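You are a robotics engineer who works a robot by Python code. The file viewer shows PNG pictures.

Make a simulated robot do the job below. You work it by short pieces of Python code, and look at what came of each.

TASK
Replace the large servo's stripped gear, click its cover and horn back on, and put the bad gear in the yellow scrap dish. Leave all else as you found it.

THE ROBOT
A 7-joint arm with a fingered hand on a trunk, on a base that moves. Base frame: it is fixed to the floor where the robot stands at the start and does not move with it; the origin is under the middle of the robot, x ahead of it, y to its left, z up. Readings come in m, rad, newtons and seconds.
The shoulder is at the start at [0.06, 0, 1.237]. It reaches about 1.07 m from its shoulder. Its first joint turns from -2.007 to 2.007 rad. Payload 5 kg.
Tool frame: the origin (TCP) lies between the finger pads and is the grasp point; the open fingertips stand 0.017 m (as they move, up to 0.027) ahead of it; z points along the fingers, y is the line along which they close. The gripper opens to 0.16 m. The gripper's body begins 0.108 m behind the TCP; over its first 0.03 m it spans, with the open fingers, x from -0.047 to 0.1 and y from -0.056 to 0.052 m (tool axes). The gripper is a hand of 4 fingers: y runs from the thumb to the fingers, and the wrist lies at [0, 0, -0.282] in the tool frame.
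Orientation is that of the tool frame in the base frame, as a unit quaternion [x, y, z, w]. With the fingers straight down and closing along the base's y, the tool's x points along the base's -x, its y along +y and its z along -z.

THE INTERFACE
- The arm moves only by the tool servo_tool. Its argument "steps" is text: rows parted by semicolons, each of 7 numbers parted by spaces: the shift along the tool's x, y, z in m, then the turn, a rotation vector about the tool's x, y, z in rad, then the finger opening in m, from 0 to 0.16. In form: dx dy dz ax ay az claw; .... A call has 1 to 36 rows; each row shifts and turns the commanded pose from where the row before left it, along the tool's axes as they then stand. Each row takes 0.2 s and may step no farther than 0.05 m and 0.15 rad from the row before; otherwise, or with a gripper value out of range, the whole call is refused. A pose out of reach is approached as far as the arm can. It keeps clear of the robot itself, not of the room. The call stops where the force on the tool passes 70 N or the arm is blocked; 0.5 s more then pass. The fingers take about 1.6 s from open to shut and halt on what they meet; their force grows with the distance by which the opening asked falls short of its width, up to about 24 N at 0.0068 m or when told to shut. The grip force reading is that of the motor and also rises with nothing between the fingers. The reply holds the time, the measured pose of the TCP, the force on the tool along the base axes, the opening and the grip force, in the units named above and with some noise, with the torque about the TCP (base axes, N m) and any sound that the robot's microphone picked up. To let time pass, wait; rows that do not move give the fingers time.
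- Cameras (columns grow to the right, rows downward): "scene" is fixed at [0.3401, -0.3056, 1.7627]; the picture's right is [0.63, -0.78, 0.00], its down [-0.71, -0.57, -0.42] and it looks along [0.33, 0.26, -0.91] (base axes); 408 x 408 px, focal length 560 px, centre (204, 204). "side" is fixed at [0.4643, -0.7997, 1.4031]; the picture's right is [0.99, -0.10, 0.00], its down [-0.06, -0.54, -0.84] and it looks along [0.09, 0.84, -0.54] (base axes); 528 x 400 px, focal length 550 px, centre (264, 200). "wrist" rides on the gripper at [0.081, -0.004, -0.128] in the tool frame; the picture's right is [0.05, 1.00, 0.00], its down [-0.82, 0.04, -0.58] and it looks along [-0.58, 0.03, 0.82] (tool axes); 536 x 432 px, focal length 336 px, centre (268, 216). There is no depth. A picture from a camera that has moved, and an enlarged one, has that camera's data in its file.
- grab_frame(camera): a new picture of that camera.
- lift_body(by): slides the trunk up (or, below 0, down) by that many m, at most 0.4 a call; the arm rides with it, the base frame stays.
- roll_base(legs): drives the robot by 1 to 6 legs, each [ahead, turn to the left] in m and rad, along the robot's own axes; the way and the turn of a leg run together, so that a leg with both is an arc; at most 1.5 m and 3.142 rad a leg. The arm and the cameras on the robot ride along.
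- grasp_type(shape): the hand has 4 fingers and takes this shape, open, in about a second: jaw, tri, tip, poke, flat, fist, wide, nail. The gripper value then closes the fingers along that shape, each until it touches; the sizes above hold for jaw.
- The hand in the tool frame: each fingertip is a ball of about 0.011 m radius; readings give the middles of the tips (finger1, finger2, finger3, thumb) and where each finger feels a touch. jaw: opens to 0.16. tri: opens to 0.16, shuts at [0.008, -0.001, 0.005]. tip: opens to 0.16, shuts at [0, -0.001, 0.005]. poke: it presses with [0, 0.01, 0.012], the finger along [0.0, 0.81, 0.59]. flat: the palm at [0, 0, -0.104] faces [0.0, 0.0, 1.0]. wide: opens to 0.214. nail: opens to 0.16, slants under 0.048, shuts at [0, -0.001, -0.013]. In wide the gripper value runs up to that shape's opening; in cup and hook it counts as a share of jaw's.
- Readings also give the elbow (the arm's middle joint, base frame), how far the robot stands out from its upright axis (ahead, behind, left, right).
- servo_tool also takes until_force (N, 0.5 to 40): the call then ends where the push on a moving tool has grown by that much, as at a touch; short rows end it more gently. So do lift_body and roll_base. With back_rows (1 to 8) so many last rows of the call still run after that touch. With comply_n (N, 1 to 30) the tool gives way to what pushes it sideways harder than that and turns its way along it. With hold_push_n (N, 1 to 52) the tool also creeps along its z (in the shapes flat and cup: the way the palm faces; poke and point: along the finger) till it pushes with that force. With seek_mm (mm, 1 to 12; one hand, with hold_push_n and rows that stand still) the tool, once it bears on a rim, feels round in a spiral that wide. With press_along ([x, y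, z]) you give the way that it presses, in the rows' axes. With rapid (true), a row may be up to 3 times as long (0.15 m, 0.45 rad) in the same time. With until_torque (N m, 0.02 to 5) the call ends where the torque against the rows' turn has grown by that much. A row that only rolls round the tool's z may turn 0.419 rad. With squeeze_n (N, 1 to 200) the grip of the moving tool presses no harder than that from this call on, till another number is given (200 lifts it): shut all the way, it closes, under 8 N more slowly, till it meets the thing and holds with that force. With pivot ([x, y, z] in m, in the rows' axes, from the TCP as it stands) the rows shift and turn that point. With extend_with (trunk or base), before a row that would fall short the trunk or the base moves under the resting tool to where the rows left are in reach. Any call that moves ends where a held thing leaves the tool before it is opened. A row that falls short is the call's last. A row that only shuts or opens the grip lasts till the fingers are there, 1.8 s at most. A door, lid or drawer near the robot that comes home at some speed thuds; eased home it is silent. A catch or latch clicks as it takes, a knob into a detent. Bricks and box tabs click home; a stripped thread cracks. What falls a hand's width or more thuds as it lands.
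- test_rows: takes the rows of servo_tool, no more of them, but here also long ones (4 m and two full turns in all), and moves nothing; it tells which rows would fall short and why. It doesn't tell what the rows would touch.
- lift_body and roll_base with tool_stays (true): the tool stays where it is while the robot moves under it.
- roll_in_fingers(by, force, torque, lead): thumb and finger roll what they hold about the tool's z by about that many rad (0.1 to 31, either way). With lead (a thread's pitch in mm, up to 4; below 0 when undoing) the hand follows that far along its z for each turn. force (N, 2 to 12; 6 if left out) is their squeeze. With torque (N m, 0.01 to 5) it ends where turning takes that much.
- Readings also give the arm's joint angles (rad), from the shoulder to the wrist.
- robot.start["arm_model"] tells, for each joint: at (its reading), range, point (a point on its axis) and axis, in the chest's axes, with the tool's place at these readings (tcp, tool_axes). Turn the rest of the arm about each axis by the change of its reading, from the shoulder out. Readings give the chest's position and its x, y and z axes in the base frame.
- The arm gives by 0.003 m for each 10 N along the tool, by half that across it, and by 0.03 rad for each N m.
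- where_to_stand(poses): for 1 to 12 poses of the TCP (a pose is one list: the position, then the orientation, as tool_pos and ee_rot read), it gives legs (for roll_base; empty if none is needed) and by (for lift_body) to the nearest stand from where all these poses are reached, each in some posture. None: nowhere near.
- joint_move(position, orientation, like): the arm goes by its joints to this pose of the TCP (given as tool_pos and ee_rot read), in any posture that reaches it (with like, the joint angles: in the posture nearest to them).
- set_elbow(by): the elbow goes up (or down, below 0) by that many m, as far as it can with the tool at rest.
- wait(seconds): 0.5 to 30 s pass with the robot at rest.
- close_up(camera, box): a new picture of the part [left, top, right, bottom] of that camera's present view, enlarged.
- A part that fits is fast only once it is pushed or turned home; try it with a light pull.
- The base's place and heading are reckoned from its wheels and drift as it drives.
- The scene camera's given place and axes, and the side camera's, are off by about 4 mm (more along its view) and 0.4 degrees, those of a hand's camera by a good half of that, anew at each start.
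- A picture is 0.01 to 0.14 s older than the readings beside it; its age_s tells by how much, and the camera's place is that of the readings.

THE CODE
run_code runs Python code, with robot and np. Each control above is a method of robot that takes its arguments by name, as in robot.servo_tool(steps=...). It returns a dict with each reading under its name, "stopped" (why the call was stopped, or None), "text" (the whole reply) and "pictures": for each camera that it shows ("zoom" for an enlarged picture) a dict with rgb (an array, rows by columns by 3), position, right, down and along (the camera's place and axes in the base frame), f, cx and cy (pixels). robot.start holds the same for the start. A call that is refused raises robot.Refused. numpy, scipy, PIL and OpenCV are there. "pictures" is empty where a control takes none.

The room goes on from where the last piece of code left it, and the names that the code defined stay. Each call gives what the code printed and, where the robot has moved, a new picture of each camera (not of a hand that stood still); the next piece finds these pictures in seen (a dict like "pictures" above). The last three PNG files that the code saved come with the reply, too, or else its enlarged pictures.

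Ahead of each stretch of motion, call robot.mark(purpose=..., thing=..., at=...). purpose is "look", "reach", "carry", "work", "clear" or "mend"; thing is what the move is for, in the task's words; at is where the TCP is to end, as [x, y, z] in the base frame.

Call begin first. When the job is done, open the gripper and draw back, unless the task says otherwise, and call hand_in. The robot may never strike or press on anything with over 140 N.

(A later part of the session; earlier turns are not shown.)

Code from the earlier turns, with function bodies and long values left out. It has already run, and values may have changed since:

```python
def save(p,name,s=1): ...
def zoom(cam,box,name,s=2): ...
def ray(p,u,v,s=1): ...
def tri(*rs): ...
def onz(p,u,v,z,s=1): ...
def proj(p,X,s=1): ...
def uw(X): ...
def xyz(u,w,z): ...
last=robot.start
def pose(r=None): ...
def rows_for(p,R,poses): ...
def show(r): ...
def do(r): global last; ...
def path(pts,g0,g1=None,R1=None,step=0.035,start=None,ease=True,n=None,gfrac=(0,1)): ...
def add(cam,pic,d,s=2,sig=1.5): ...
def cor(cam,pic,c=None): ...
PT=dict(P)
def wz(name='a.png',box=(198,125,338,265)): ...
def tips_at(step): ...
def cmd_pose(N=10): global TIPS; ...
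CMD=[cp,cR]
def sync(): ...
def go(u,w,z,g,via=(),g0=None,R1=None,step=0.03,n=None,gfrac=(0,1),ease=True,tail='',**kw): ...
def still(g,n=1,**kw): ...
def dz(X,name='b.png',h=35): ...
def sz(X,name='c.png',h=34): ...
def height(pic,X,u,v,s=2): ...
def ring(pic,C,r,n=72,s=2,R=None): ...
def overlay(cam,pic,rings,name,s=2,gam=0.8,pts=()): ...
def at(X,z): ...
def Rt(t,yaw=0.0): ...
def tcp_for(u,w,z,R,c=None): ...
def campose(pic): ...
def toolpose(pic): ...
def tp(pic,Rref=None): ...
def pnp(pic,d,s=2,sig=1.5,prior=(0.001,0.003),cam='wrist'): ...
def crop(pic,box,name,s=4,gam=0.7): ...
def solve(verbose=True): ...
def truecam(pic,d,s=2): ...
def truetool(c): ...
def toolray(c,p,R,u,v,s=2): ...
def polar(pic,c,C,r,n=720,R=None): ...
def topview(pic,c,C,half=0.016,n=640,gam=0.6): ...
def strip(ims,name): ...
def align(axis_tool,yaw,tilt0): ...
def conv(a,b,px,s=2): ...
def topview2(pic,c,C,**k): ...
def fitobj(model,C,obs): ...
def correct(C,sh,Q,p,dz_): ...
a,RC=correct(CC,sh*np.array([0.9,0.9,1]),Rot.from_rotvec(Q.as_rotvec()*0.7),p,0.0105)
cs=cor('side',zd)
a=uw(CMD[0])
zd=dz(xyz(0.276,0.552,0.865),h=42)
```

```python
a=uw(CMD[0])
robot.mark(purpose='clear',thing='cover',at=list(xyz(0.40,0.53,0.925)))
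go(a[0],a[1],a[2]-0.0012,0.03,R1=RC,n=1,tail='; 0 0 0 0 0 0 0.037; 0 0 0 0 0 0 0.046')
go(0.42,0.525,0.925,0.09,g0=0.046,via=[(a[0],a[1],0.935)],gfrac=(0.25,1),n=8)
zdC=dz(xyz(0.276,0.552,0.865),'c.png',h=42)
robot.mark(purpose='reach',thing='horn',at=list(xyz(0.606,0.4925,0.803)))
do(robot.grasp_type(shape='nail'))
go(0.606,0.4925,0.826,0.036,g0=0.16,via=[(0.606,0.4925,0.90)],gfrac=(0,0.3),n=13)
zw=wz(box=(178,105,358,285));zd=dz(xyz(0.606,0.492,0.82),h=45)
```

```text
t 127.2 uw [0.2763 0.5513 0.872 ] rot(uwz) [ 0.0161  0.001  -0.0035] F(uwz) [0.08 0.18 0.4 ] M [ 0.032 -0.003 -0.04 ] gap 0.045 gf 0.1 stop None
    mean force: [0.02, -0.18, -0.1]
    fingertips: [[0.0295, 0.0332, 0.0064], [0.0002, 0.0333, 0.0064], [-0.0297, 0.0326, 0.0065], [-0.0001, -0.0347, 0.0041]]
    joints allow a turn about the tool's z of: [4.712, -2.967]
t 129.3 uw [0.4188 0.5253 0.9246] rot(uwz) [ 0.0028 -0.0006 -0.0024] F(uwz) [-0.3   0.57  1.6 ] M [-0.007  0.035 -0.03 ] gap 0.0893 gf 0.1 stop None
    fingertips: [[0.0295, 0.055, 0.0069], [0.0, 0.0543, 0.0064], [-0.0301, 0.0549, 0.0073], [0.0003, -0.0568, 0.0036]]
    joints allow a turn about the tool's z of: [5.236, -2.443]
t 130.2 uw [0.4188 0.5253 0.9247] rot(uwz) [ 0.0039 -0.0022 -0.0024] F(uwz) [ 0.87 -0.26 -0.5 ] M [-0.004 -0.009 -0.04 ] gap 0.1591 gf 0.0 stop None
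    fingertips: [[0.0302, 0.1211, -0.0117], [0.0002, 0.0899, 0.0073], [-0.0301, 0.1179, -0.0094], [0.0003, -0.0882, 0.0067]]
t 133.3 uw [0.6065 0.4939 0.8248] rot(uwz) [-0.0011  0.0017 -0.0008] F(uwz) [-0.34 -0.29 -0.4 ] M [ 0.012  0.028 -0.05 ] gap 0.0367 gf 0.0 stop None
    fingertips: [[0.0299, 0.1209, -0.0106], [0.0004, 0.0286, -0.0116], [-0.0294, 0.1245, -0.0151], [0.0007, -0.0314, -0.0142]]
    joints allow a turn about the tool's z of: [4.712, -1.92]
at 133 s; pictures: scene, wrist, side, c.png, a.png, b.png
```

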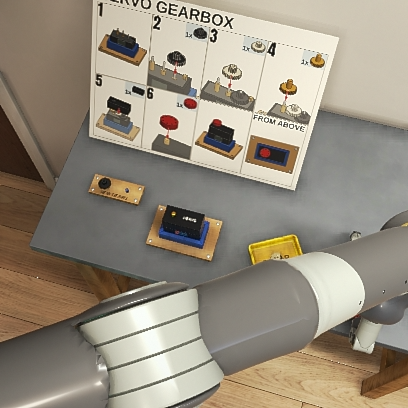

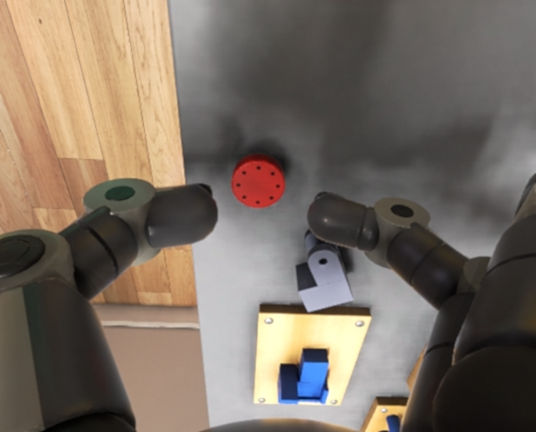

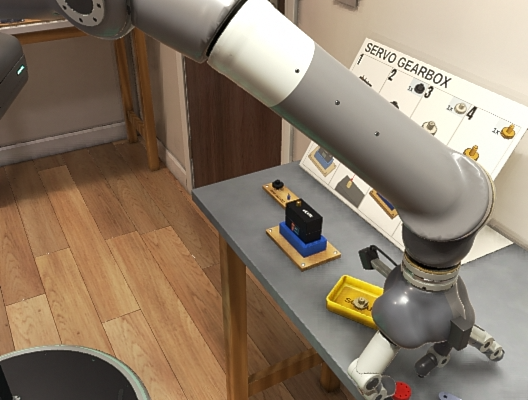

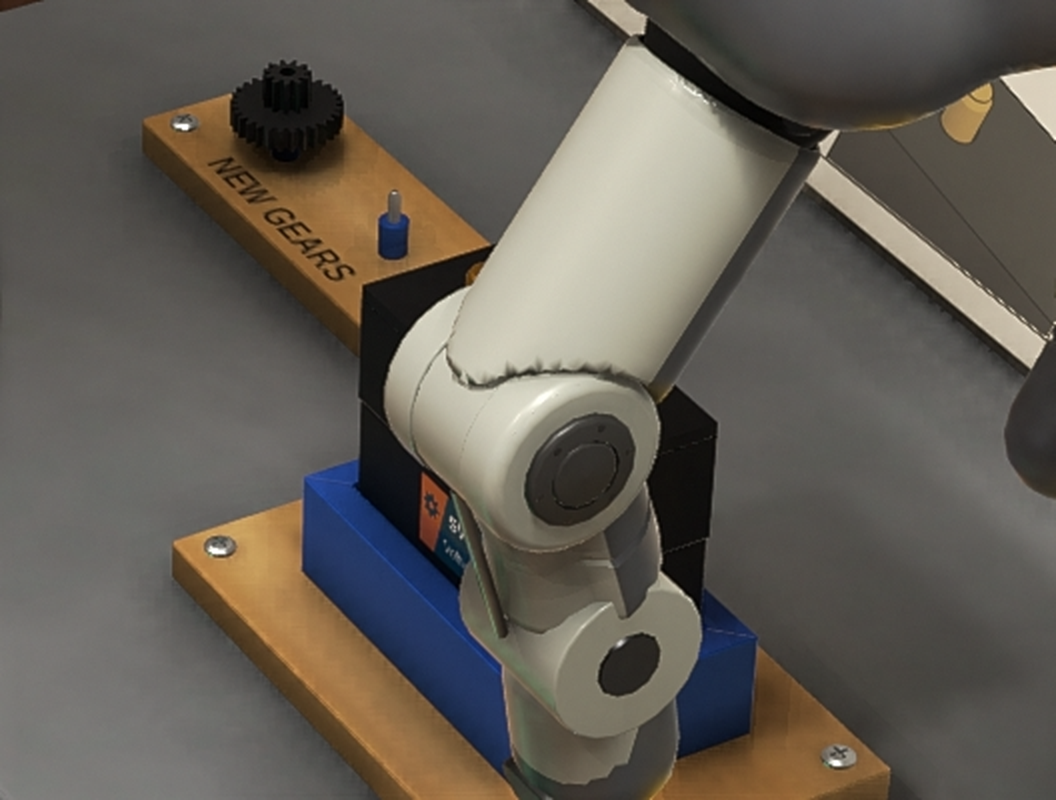

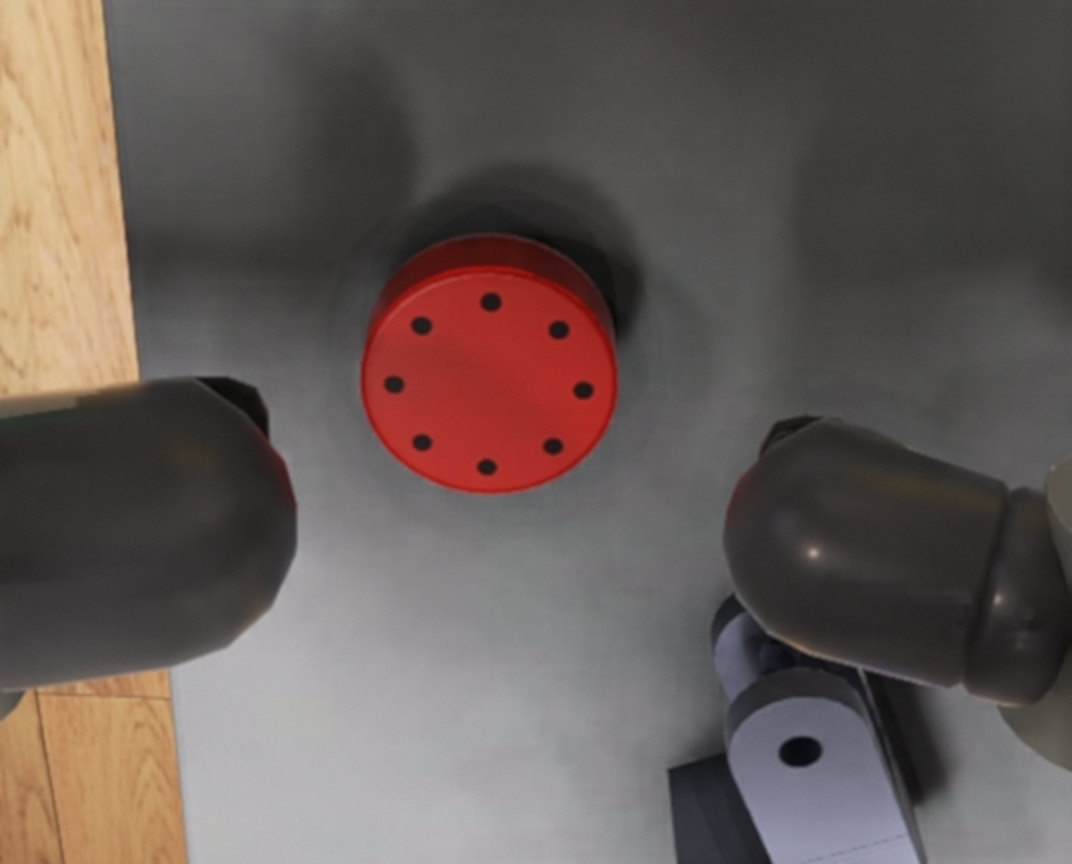

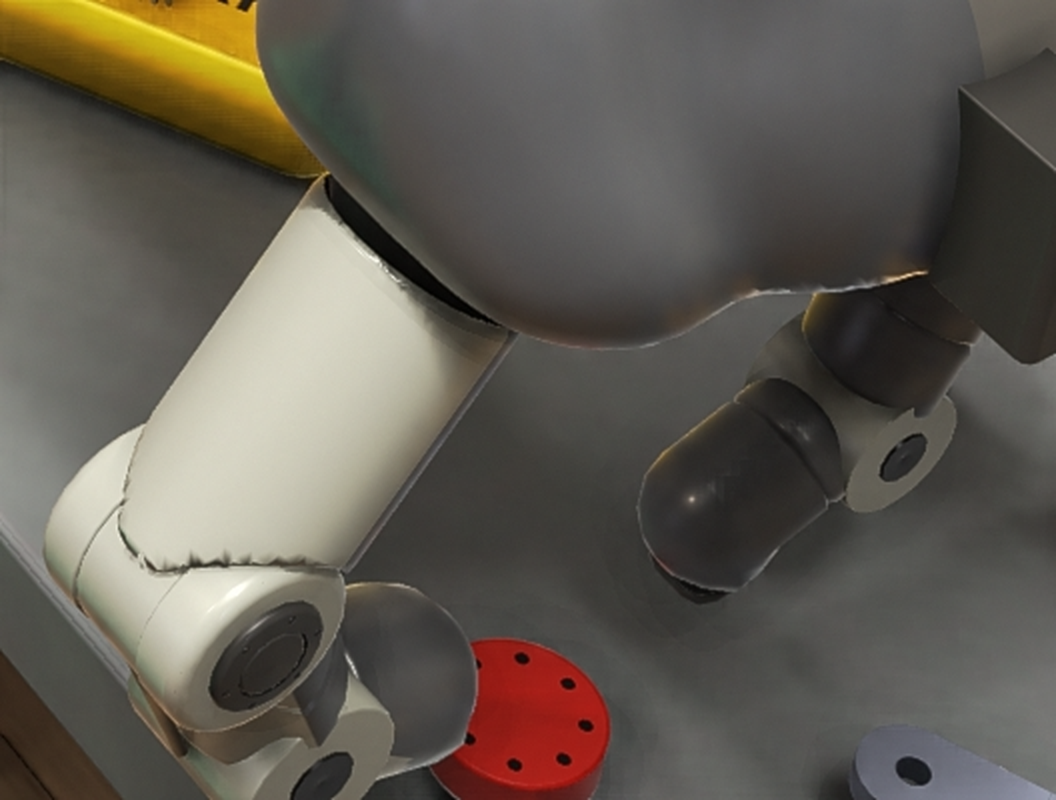

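```python
import inspect
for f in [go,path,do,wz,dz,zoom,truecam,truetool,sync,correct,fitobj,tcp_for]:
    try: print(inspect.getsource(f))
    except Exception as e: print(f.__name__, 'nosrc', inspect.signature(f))
print({k:np.round(uw(v),4) for k,v in PT.items()})
print(last.keys())
print(last['text'])
zw=wz('zw',[178,105,358,285])
zs=dz(xyz(0.605,0.492,0.815),'zs',45)
```

```text
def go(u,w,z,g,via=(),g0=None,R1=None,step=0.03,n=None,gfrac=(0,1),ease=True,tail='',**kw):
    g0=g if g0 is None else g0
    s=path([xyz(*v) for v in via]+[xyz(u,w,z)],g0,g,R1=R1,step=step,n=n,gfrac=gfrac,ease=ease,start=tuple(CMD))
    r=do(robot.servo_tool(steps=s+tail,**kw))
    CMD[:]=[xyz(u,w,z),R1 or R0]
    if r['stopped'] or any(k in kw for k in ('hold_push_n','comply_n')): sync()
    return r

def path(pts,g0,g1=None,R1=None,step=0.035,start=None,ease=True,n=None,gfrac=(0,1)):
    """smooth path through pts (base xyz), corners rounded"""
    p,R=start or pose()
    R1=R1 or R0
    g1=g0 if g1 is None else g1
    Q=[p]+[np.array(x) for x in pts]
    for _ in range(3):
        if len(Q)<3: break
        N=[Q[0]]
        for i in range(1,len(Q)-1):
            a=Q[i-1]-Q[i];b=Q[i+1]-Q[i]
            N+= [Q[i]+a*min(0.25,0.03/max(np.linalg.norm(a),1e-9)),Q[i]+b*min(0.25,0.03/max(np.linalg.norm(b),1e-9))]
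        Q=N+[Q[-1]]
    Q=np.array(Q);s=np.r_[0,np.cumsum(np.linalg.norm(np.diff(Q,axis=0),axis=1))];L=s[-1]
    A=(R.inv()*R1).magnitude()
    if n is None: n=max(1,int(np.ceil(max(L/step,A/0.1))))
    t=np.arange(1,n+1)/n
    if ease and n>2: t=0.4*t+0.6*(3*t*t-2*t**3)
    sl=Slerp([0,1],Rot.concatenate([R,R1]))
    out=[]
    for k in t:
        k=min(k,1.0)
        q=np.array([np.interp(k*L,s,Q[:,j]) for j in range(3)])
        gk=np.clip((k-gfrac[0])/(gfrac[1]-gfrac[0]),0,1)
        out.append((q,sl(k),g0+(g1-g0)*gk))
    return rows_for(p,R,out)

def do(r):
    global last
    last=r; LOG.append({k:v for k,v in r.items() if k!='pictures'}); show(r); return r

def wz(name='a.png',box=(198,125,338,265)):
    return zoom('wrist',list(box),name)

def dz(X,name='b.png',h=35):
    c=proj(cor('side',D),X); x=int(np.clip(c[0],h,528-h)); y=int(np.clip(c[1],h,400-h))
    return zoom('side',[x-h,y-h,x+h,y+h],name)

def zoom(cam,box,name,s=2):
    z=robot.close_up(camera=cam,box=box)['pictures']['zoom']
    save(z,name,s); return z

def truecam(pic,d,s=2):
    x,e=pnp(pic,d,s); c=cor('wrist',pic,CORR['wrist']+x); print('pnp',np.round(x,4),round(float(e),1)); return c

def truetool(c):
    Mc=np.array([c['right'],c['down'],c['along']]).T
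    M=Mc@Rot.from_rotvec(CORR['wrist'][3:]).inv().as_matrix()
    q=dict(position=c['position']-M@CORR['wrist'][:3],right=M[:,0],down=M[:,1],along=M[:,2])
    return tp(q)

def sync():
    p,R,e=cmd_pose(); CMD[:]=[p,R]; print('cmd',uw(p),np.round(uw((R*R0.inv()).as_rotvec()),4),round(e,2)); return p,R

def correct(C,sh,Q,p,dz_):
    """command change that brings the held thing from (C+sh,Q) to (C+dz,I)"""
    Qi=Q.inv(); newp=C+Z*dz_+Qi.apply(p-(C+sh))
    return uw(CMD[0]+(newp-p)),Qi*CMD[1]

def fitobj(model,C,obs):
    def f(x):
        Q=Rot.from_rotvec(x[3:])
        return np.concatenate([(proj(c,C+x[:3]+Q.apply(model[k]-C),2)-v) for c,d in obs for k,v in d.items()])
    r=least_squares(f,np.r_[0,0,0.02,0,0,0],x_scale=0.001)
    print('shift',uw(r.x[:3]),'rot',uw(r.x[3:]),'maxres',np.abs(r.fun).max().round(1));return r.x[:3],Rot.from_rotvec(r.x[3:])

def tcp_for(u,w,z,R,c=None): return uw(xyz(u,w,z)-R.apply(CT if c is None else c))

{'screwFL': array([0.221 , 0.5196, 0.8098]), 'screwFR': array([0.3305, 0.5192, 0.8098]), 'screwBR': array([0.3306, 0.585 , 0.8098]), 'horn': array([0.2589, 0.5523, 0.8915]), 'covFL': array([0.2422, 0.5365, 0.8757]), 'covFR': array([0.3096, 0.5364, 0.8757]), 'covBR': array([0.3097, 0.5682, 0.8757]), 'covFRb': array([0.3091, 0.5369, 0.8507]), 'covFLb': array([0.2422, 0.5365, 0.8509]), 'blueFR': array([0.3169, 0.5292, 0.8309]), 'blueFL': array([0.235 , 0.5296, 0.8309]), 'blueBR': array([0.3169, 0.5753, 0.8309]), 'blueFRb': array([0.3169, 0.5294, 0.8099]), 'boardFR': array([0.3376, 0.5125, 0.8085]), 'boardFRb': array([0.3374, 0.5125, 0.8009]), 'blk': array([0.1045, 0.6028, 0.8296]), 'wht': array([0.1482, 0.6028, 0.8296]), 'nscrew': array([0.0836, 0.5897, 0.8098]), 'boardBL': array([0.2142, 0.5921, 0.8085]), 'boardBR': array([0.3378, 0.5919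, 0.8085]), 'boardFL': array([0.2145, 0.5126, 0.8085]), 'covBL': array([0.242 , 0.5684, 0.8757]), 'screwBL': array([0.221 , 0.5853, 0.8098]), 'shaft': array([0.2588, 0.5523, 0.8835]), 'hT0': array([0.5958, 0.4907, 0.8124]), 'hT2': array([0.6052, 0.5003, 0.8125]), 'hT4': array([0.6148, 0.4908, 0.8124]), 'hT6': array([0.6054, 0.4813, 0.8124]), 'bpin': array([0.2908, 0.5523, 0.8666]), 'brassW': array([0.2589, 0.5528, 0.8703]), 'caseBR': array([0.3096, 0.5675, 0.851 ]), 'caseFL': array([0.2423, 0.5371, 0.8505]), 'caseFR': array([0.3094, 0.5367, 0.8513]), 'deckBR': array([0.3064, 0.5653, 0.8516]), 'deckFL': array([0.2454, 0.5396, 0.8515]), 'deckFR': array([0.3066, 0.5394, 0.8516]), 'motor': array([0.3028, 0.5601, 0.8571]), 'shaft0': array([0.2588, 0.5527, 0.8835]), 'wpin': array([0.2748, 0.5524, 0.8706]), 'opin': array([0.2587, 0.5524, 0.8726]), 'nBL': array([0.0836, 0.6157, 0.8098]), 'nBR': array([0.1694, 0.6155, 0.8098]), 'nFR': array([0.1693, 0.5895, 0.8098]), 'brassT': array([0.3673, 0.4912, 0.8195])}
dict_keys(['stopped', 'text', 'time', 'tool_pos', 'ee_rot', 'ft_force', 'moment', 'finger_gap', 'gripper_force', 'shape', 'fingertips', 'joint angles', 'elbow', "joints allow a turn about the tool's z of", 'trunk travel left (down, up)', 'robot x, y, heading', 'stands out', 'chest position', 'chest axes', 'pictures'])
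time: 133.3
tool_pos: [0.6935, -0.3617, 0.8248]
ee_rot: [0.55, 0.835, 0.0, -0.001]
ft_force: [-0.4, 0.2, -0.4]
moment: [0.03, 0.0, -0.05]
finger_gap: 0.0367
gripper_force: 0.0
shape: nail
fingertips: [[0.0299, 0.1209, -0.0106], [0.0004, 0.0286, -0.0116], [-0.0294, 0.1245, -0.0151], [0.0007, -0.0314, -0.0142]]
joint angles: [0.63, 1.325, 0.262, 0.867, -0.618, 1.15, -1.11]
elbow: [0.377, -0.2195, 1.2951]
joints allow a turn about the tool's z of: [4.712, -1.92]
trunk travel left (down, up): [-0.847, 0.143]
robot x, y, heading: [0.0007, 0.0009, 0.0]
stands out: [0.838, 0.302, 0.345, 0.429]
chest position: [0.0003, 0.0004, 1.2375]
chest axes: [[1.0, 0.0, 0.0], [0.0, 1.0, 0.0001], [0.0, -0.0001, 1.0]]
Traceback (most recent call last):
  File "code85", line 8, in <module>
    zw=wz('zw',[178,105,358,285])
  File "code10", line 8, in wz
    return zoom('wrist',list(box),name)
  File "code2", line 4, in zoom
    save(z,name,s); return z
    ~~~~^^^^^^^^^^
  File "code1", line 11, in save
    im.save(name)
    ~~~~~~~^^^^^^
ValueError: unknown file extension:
at 133 s; pictures: 392_zoom.png
```

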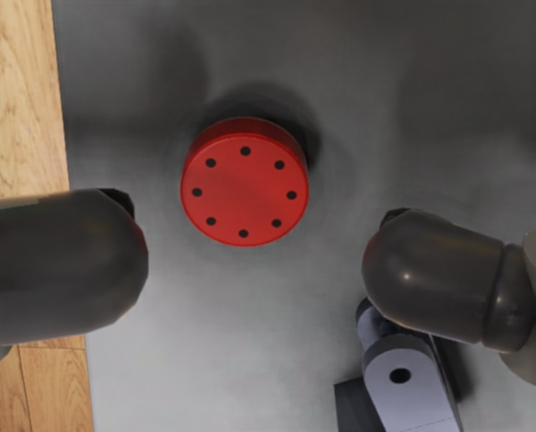

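```python
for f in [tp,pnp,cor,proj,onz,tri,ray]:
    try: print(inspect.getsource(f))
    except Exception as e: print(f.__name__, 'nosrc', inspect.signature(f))
zw=wz('a.png',[178,105,358,285])
zs=dz(xyz(0.605,0.492,0.815),'b.png',45)
zc=sz(xyz(0.605,0.492,0.815),'c.png')
c=truecam(zw,{'hT0':(491,302),'hT2':(583,390),'hT4':(487,467),'hT6':(394,385)})
print(truetool(c), uw(truetool(c)[0]))
```

```text
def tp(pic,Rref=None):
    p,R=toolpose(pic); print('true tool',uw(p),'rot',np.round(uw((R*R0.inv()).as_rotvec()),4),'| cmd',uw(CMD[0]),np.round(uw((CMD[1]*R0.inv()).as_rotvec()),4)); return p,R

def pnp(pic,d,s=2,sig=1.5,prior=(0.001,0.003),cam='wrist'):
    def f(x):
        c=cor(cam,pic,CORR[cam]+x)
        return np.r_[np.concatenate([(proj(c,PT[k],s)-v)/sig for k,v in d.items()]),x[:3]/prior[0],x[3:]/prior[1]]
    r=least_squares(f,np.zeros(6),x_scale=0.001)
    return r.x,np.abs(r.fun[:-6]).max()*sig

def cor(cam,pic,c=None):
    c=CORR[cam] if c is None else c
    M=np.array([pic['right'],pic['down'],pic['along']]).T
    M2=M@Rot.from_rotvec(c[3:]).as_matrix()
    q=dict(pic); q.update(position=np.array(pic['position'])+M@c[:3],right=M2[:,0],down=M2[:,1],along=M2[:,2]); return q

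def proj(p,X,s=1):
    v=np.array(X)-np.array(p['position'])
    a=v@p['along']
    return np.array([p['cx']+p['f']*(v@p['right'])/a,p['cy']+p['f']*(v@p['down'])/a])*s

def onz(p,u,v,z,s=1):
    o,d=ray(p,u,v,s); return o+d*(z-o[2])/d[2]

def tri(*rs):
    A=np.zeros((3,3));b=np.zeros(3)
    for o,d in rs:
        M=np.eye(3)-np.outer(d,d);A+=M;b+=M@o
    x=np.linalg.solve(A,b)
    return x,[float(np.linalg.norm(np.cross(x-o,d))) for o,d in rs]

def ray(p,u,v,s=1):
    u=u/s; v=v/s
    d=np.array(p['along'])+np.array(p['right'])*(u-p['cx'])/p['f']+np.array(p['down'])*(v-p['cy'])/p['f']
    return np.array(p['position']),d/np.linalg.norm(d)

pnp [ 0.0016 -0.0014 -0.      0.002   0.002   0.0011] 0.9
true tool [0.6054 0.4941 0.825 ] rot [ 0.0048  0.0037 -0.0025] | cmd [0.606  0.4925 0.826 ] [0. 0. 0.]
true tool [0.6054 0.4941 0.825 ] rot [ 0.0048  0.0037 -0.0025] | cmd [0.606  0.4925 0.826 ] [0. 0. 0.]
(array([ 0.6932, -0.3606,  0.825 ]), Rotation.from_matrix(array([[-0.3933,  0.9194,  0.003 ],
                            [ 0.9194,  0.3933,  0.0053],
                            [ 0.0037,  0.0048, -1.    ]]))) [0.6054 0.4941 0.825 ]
at 133 s; pictures: a.png, b.png, c.png
```

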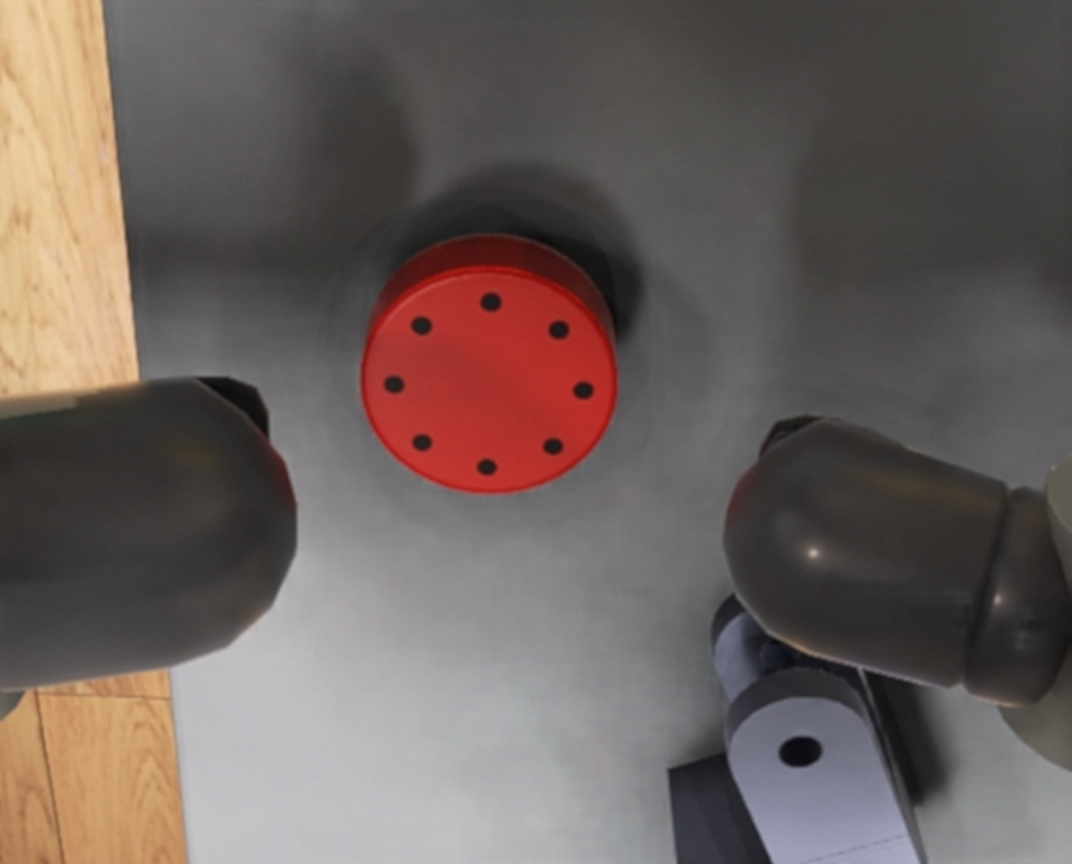

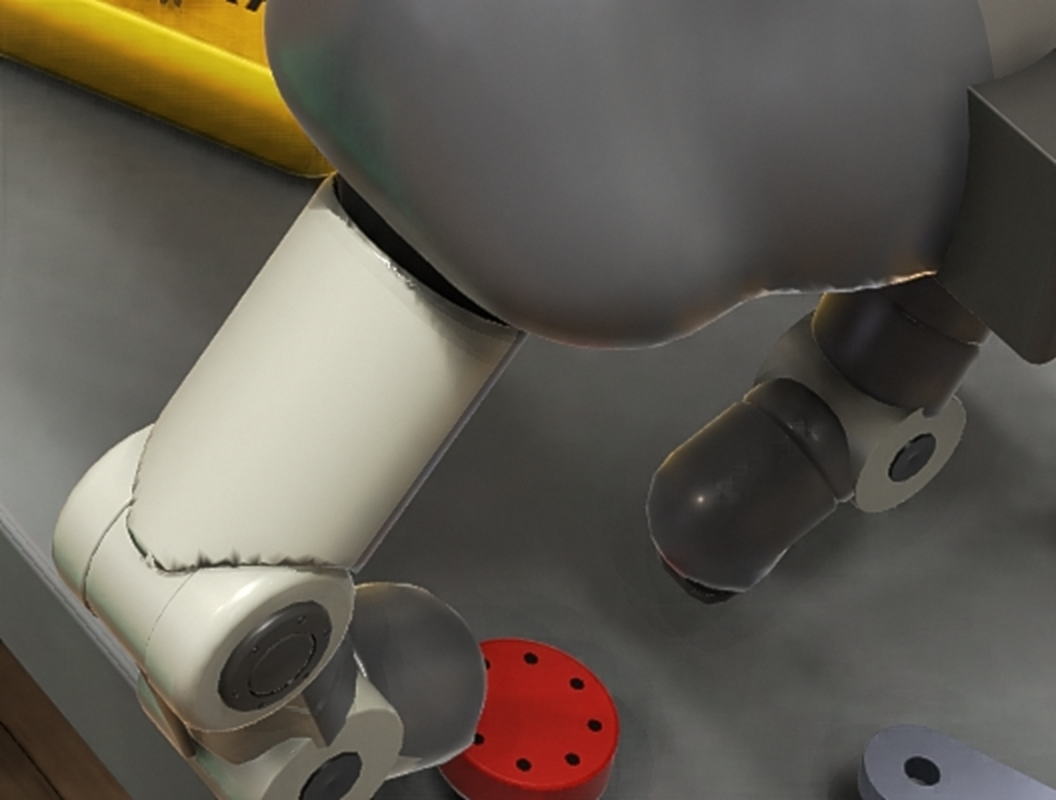

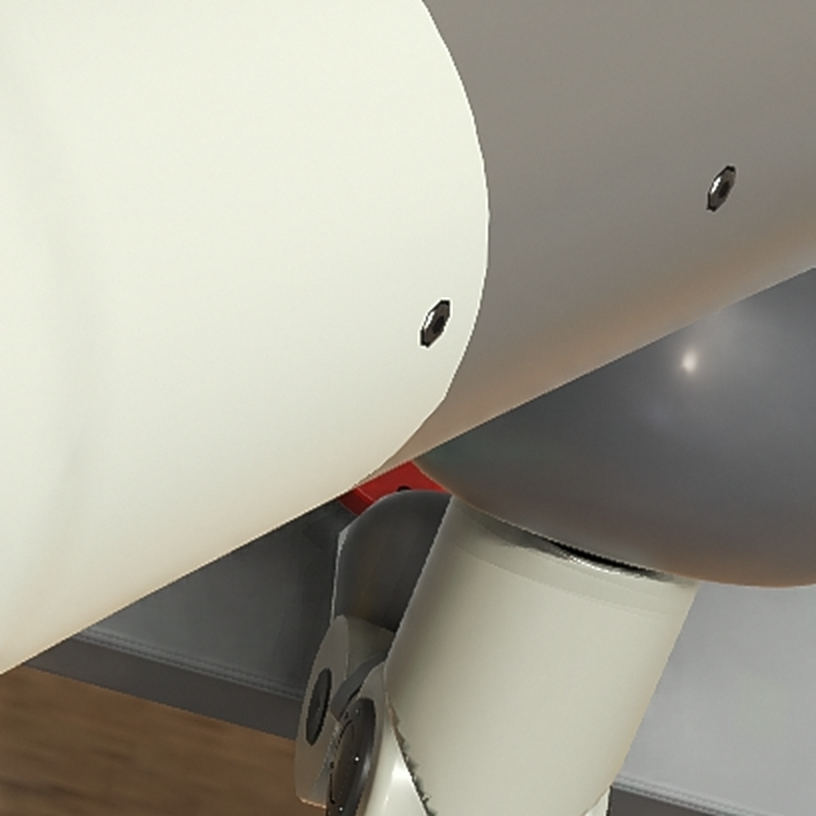

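```python
robot.mark(purpose='reach',thing='horn',at=[float(v) for v in xyz(0.6062,0.4906,0.802)])
r=go(0.6062,0.4906,0.8025,0.031,via=[(0.6062,0.4906,0.816)],g0=0.036,n=6,until_force=1.5,squeeze_n=5)
zw=wz('a.png',[178,105,358,285])
zs=dz(xyz(0.605,0.492,0.805),'b.png',45)
```

```text
t 134.9 uw [0.6058 0.4892 0.8031] rot(uwz) [ 0.0017  0.0011 -0.0008] F(uwz) [0.39 0.16 0.  ] M [-0.059  0.015  0.01 ] gap 0.0312 gf 0.0 stop None
    fingertips: [[0.0305, 0.1237, -0.013], [-0.0007, 0.0258, -0.0124], [-0.0295, 0.1232, -0.015], [0.0002, -0.0275, -0.0138]]
    joints allow a turn about the tool's z of: [4.712, -1.92]
at 135 s; pictures: scene, wrist, side, a.png, b.png
```

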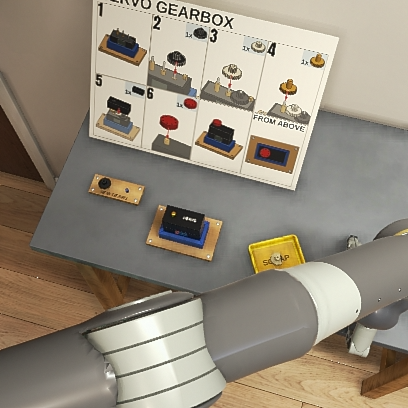

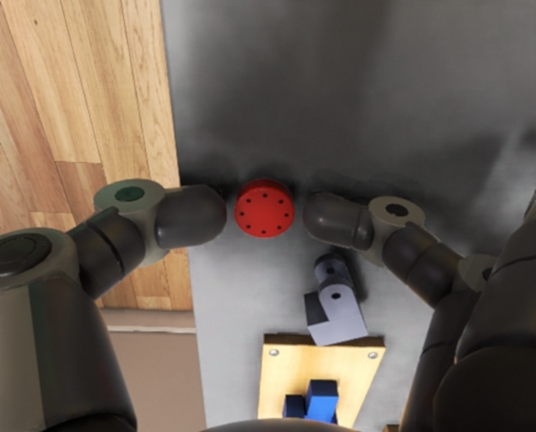

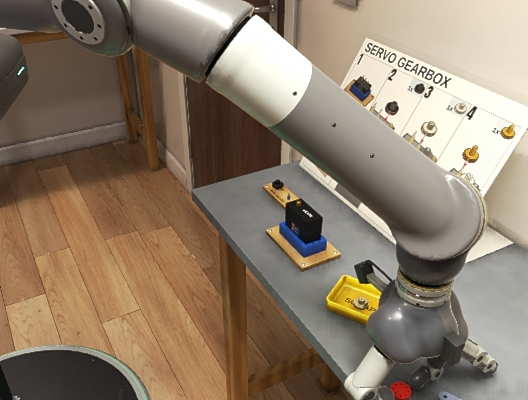

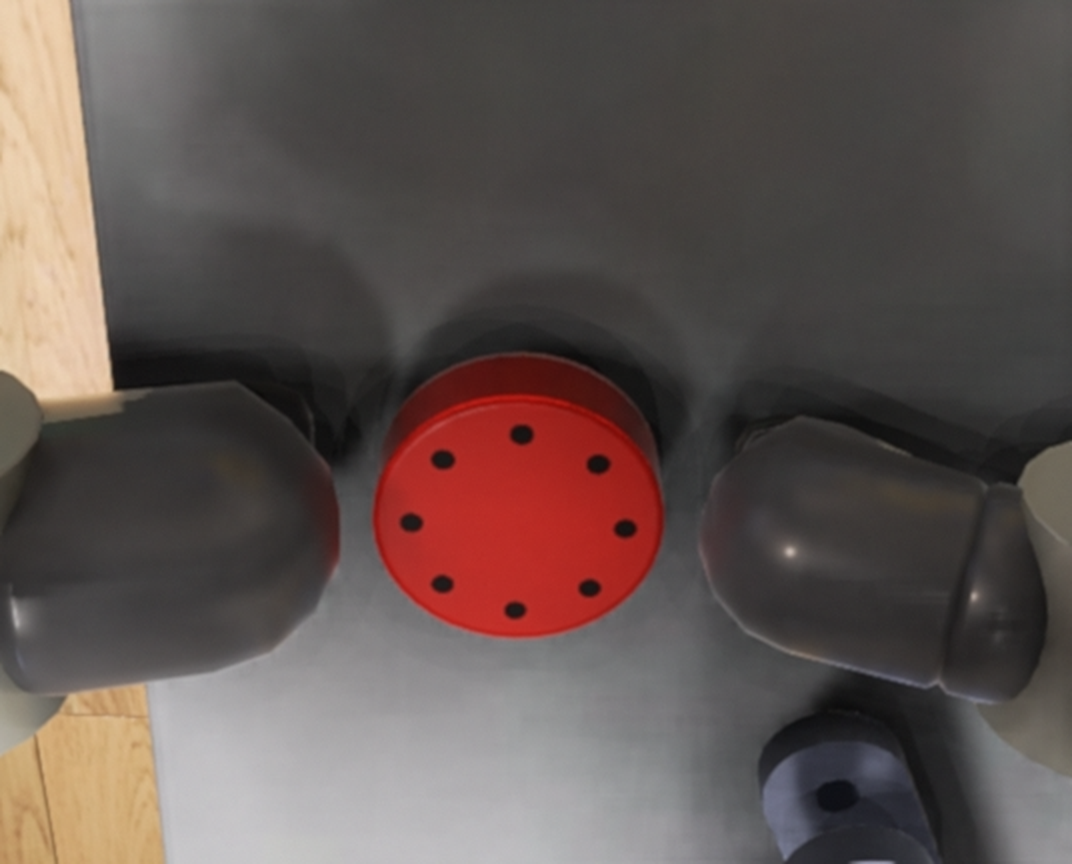

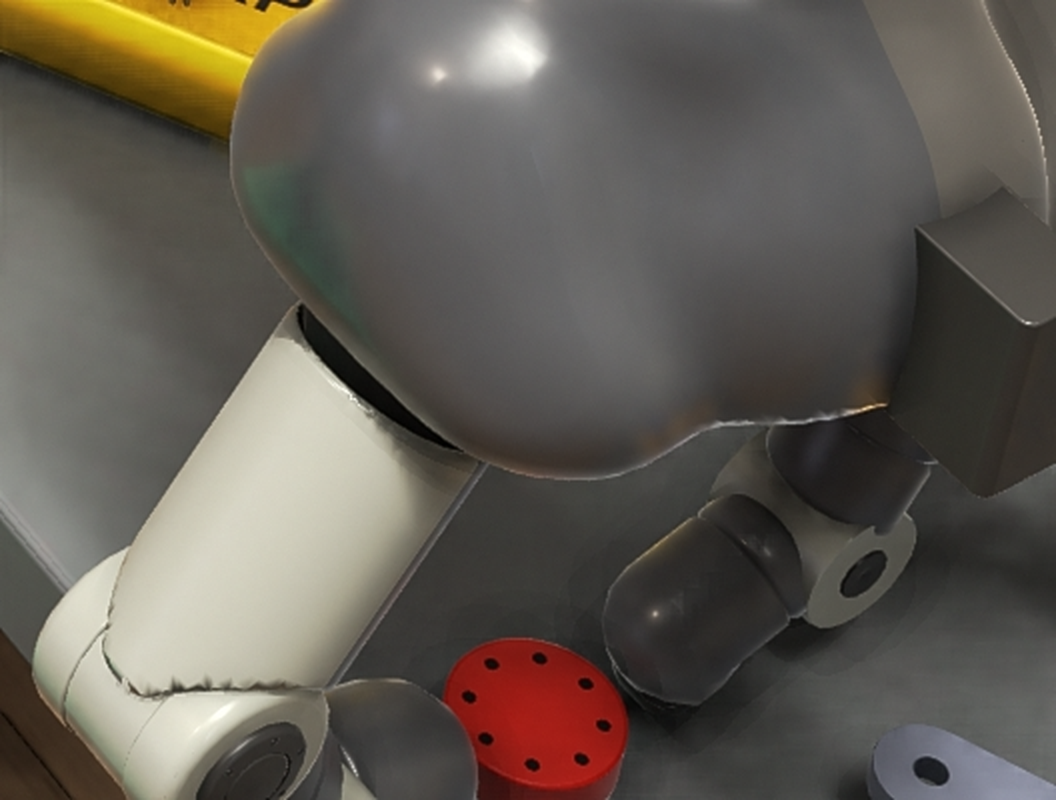

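```python
c=truecam(zw,{'hT0':(522,434),'hT2':(625,528),'hT4':(515,610),'hT6':(411,522)})
p,R=truetool(c)
H=np.mean([PT[k] for k in ('hT0','hT2','hT4','hT6')],axis=0)
print('horn in tool',R.inv().apply(H-p))
r=go(0.6062,0.4906,0.7995,0.031,n=3,ease=False,until_force=1.2)
zw=wz('a.png',[178,105,358,285])
```

```text
pnp [ 0.001  -0.0004  0.      0.0006  0.0011  0.0009] 0.7
true tool [0.605  0.4909 0.8015] rot [ 0.0024  0.0019 -0.0022] | cmd [0.6062 0.4906 0.8025] [0. 0. 0.]
horn in tool [-0.0003 -0.0001 -0.011 ]
t 135.9 uw [0.6059 0.4913 0.7981] rot(uwz) [ 0.0006  0.0028 -0.0008] F(uwz) [ 0.01 -0.22  0.7 ] M [0.001 0.054 0.02 ] gap 0.0312 gf 0.1 stop None
    fingertips: [[0.0305, 0.1237, -0.013], [-0.0007, 0.0258, -0.0124], [-0.0295, 0.1232, -0.015], [0.0002, -0.0275, -0.0138]]
    joints allow a turn about the tool's z of: [4.712, -1.92]
at 136 s; pictures: scene, wrist, side, a.png
```

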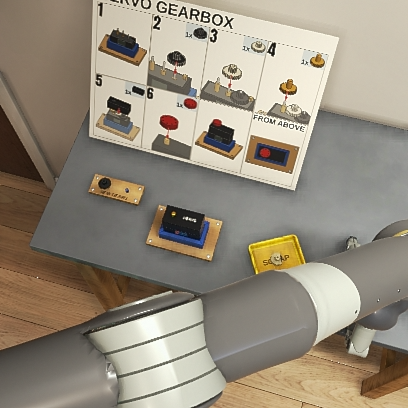

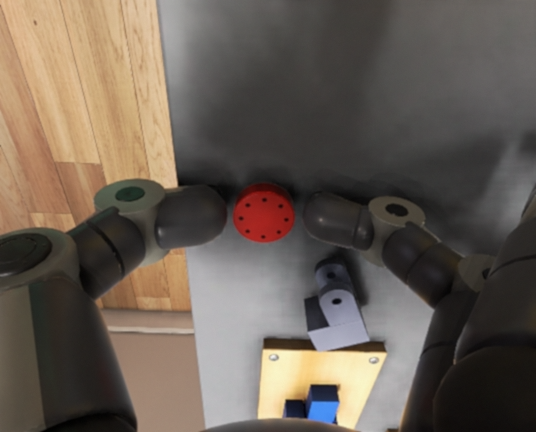

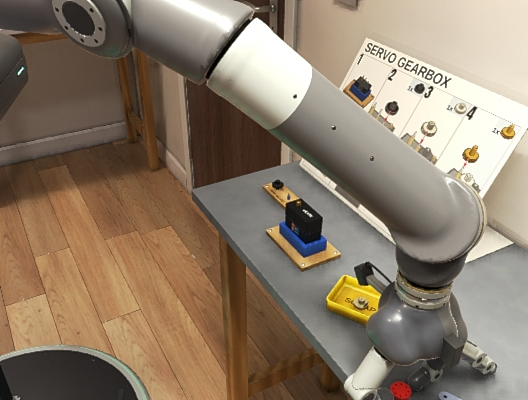

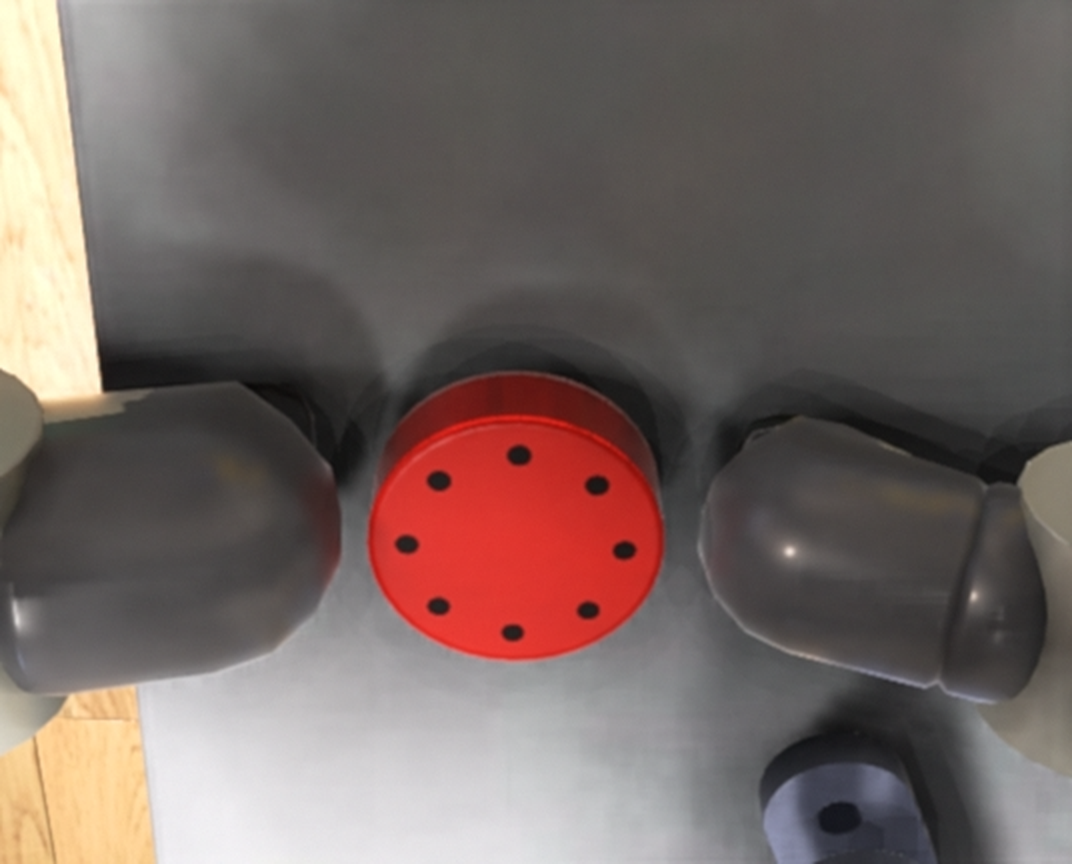

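```python
r=go(0.6062,0.4904,0.7970,0.031,n=4,ease=False,until_force=1.2,tail='; 0 0 0 0 0 0 0.031; 0 0 0 0 0 0 0.031; 0 0 0 0 0 0 0.031')
print(r['text'])
zw=wz('a.png',[178,105,358,285])
```

```text
t 137.1 uw [0.6061 0.4914 0.7978] rot(uwz) [ 0.0017  0.0011 -0.0008] F(uwz) [0.95 0.68 0.3 ] M [0.   0.   0.03] gap 0.0313 gf 0.1 stop stopped in row 4: the force on the tool changed by as much as was asked; the commanded pose now lies on the row's line, as far along as the tool got
    fingertips: [[0.0296, 0.1216, -0.0132], [-0.0007, 0.0258, -0.0124], [-0.0295, 0.1232, -0.015], [0.0002, -0.0275, -0.0138]]
    touch: [-, [-0.0016, 0.0199, -0.0007], -, -]
    joints allow a turn about the tool's z of: [4.712, -1.92]
    stopped in row 4: the force on the tool changed by as much as was asked; the commanded pose now lies on the row's line, as far along as the tool got
cmd [0.606  0.4909 0.7986] [-0.0004  0.0003  0.0003] 0.28
time: 137.1
tool_pos: [0.6911, -0.3623, 0.7978]
ee_rot: [0.55, 0.835, 0.001, 0.0]
ft_force: [1.0, -0.6, 0.3]
moment: [0.0, 0.0, 0.03]
finger_gap: 0.0313
gripper_force: 0.1
shape: nail
fingertips: [[0.0296, 0.1216, -0.0132], [-0.0007, 0.0258, -0.0124], [-0.0295, 0.1232, -0.015], [0.0002, -0.0275, -0.0138]]
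touch: [-, [-0.0016, 0.0199, -0.0007], -, -]
joint angles: [0.642, 1.372, 0.284, 0.848, -0.646, 1.124, -1.093]
elbow: [0.3801, -0.2229, 1.279]
joints allow a turn about the tool's z of: [4.712, -1.92]
trunk travel left (down, up): [-0.845, 0.145]
robot x, y, heading: [0.0007, 0.0009, 0.0]
stands out: [0.835, 0.302, 0.345, 0.43]
chest position: [0.0014, 0.0003, 1.2363]
chest axes: [[1.0, 0.0, -0.0001], [0.0, 1.0, 0.0001], [0.0001, -0.0001, 1.0]]
stopped in row 4: the force on the tool changed by as much as was asked; the commanded pose now lies on the row's line, as far along as the tool got
at 137 s; pictures: scene, wrist, side, a.png
```

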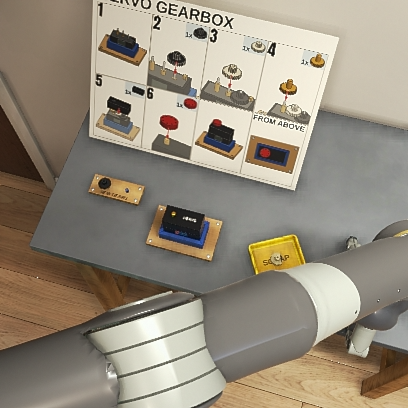

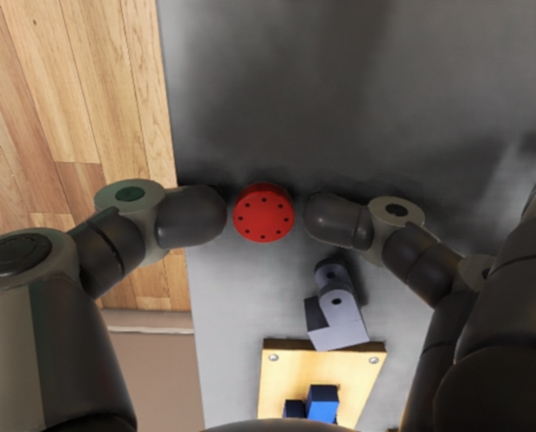

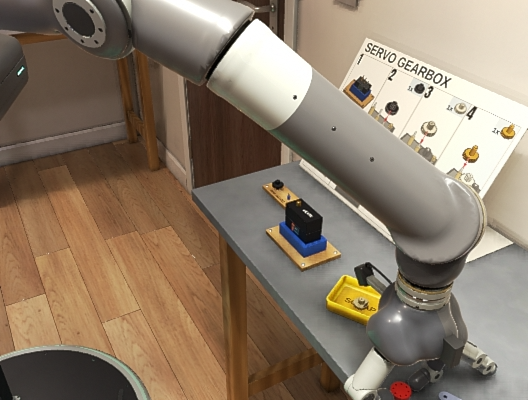

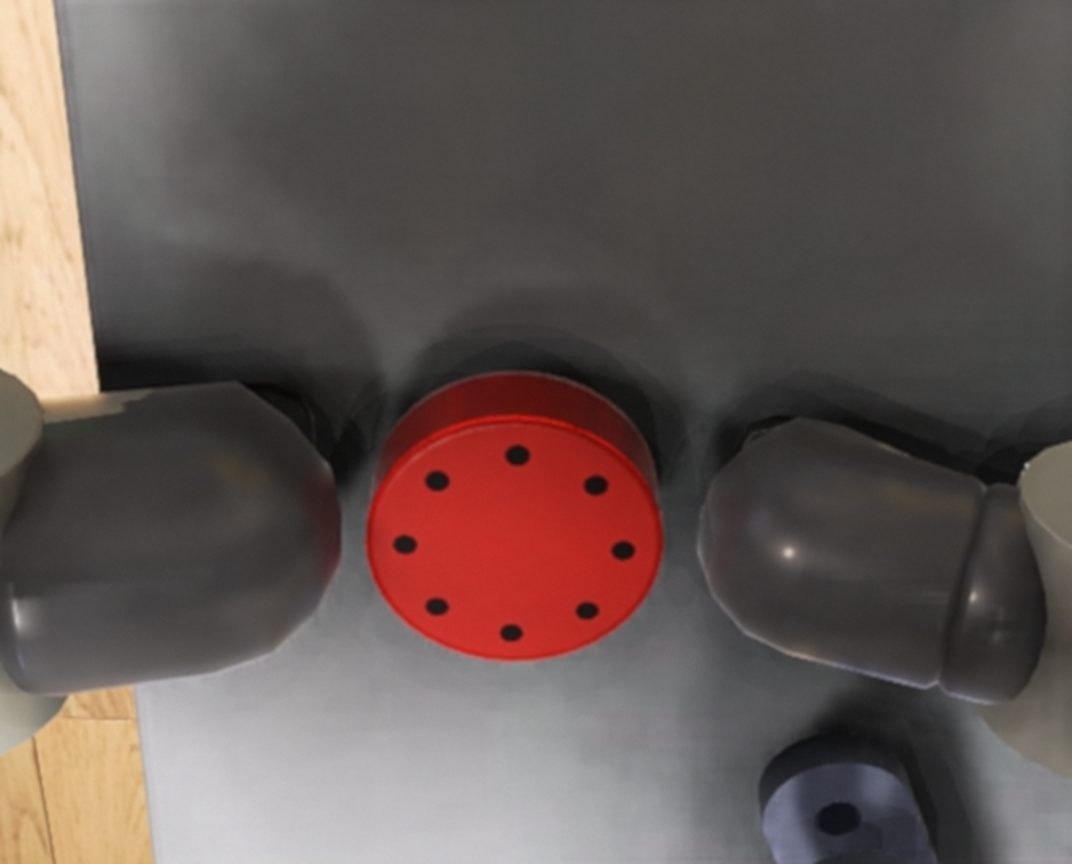

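```python
r=do(robot.servo_tool(steps='0 0 0 0 0 0 0.0',squeeze_n=5))
zw=wz('a.png',[178,105,358,285])
zs=dz(xyz(0.605,0.492,0.805),'b.png',45)
```

```text
t 138.2 uw [0.6051 0.4927 0.7998] rot(uwz) [ 0.0061  0.0016 -0.0024] F(uwz) [-0.05  0.89  3.7 ] M [0.41  0.041 0.03 ] gap 0.0226 gf 5.2 stop None
    mean force: [0.31, 0.15, 0.99]
    fingertips: [[0.0302, 0.1158, -0.0067], [0.0, 0.0206, -0.0119], [-0.0294, 0.1163, -0.0078], [-0.0001, -0.0249, -0.0153]]
    touch: [[0.0298, 0.1161, 0.0012], [0.0006, 0.0115, -0.0118], [-0.0301, 0.1162, 0.0014], [-0.0004, -0.014, -0.0139]]
    joints allow a turn about the tool's z of: [4.712, -1.92]
at 138 s; pictures: scene, wrist, side, a.png, b.png
```

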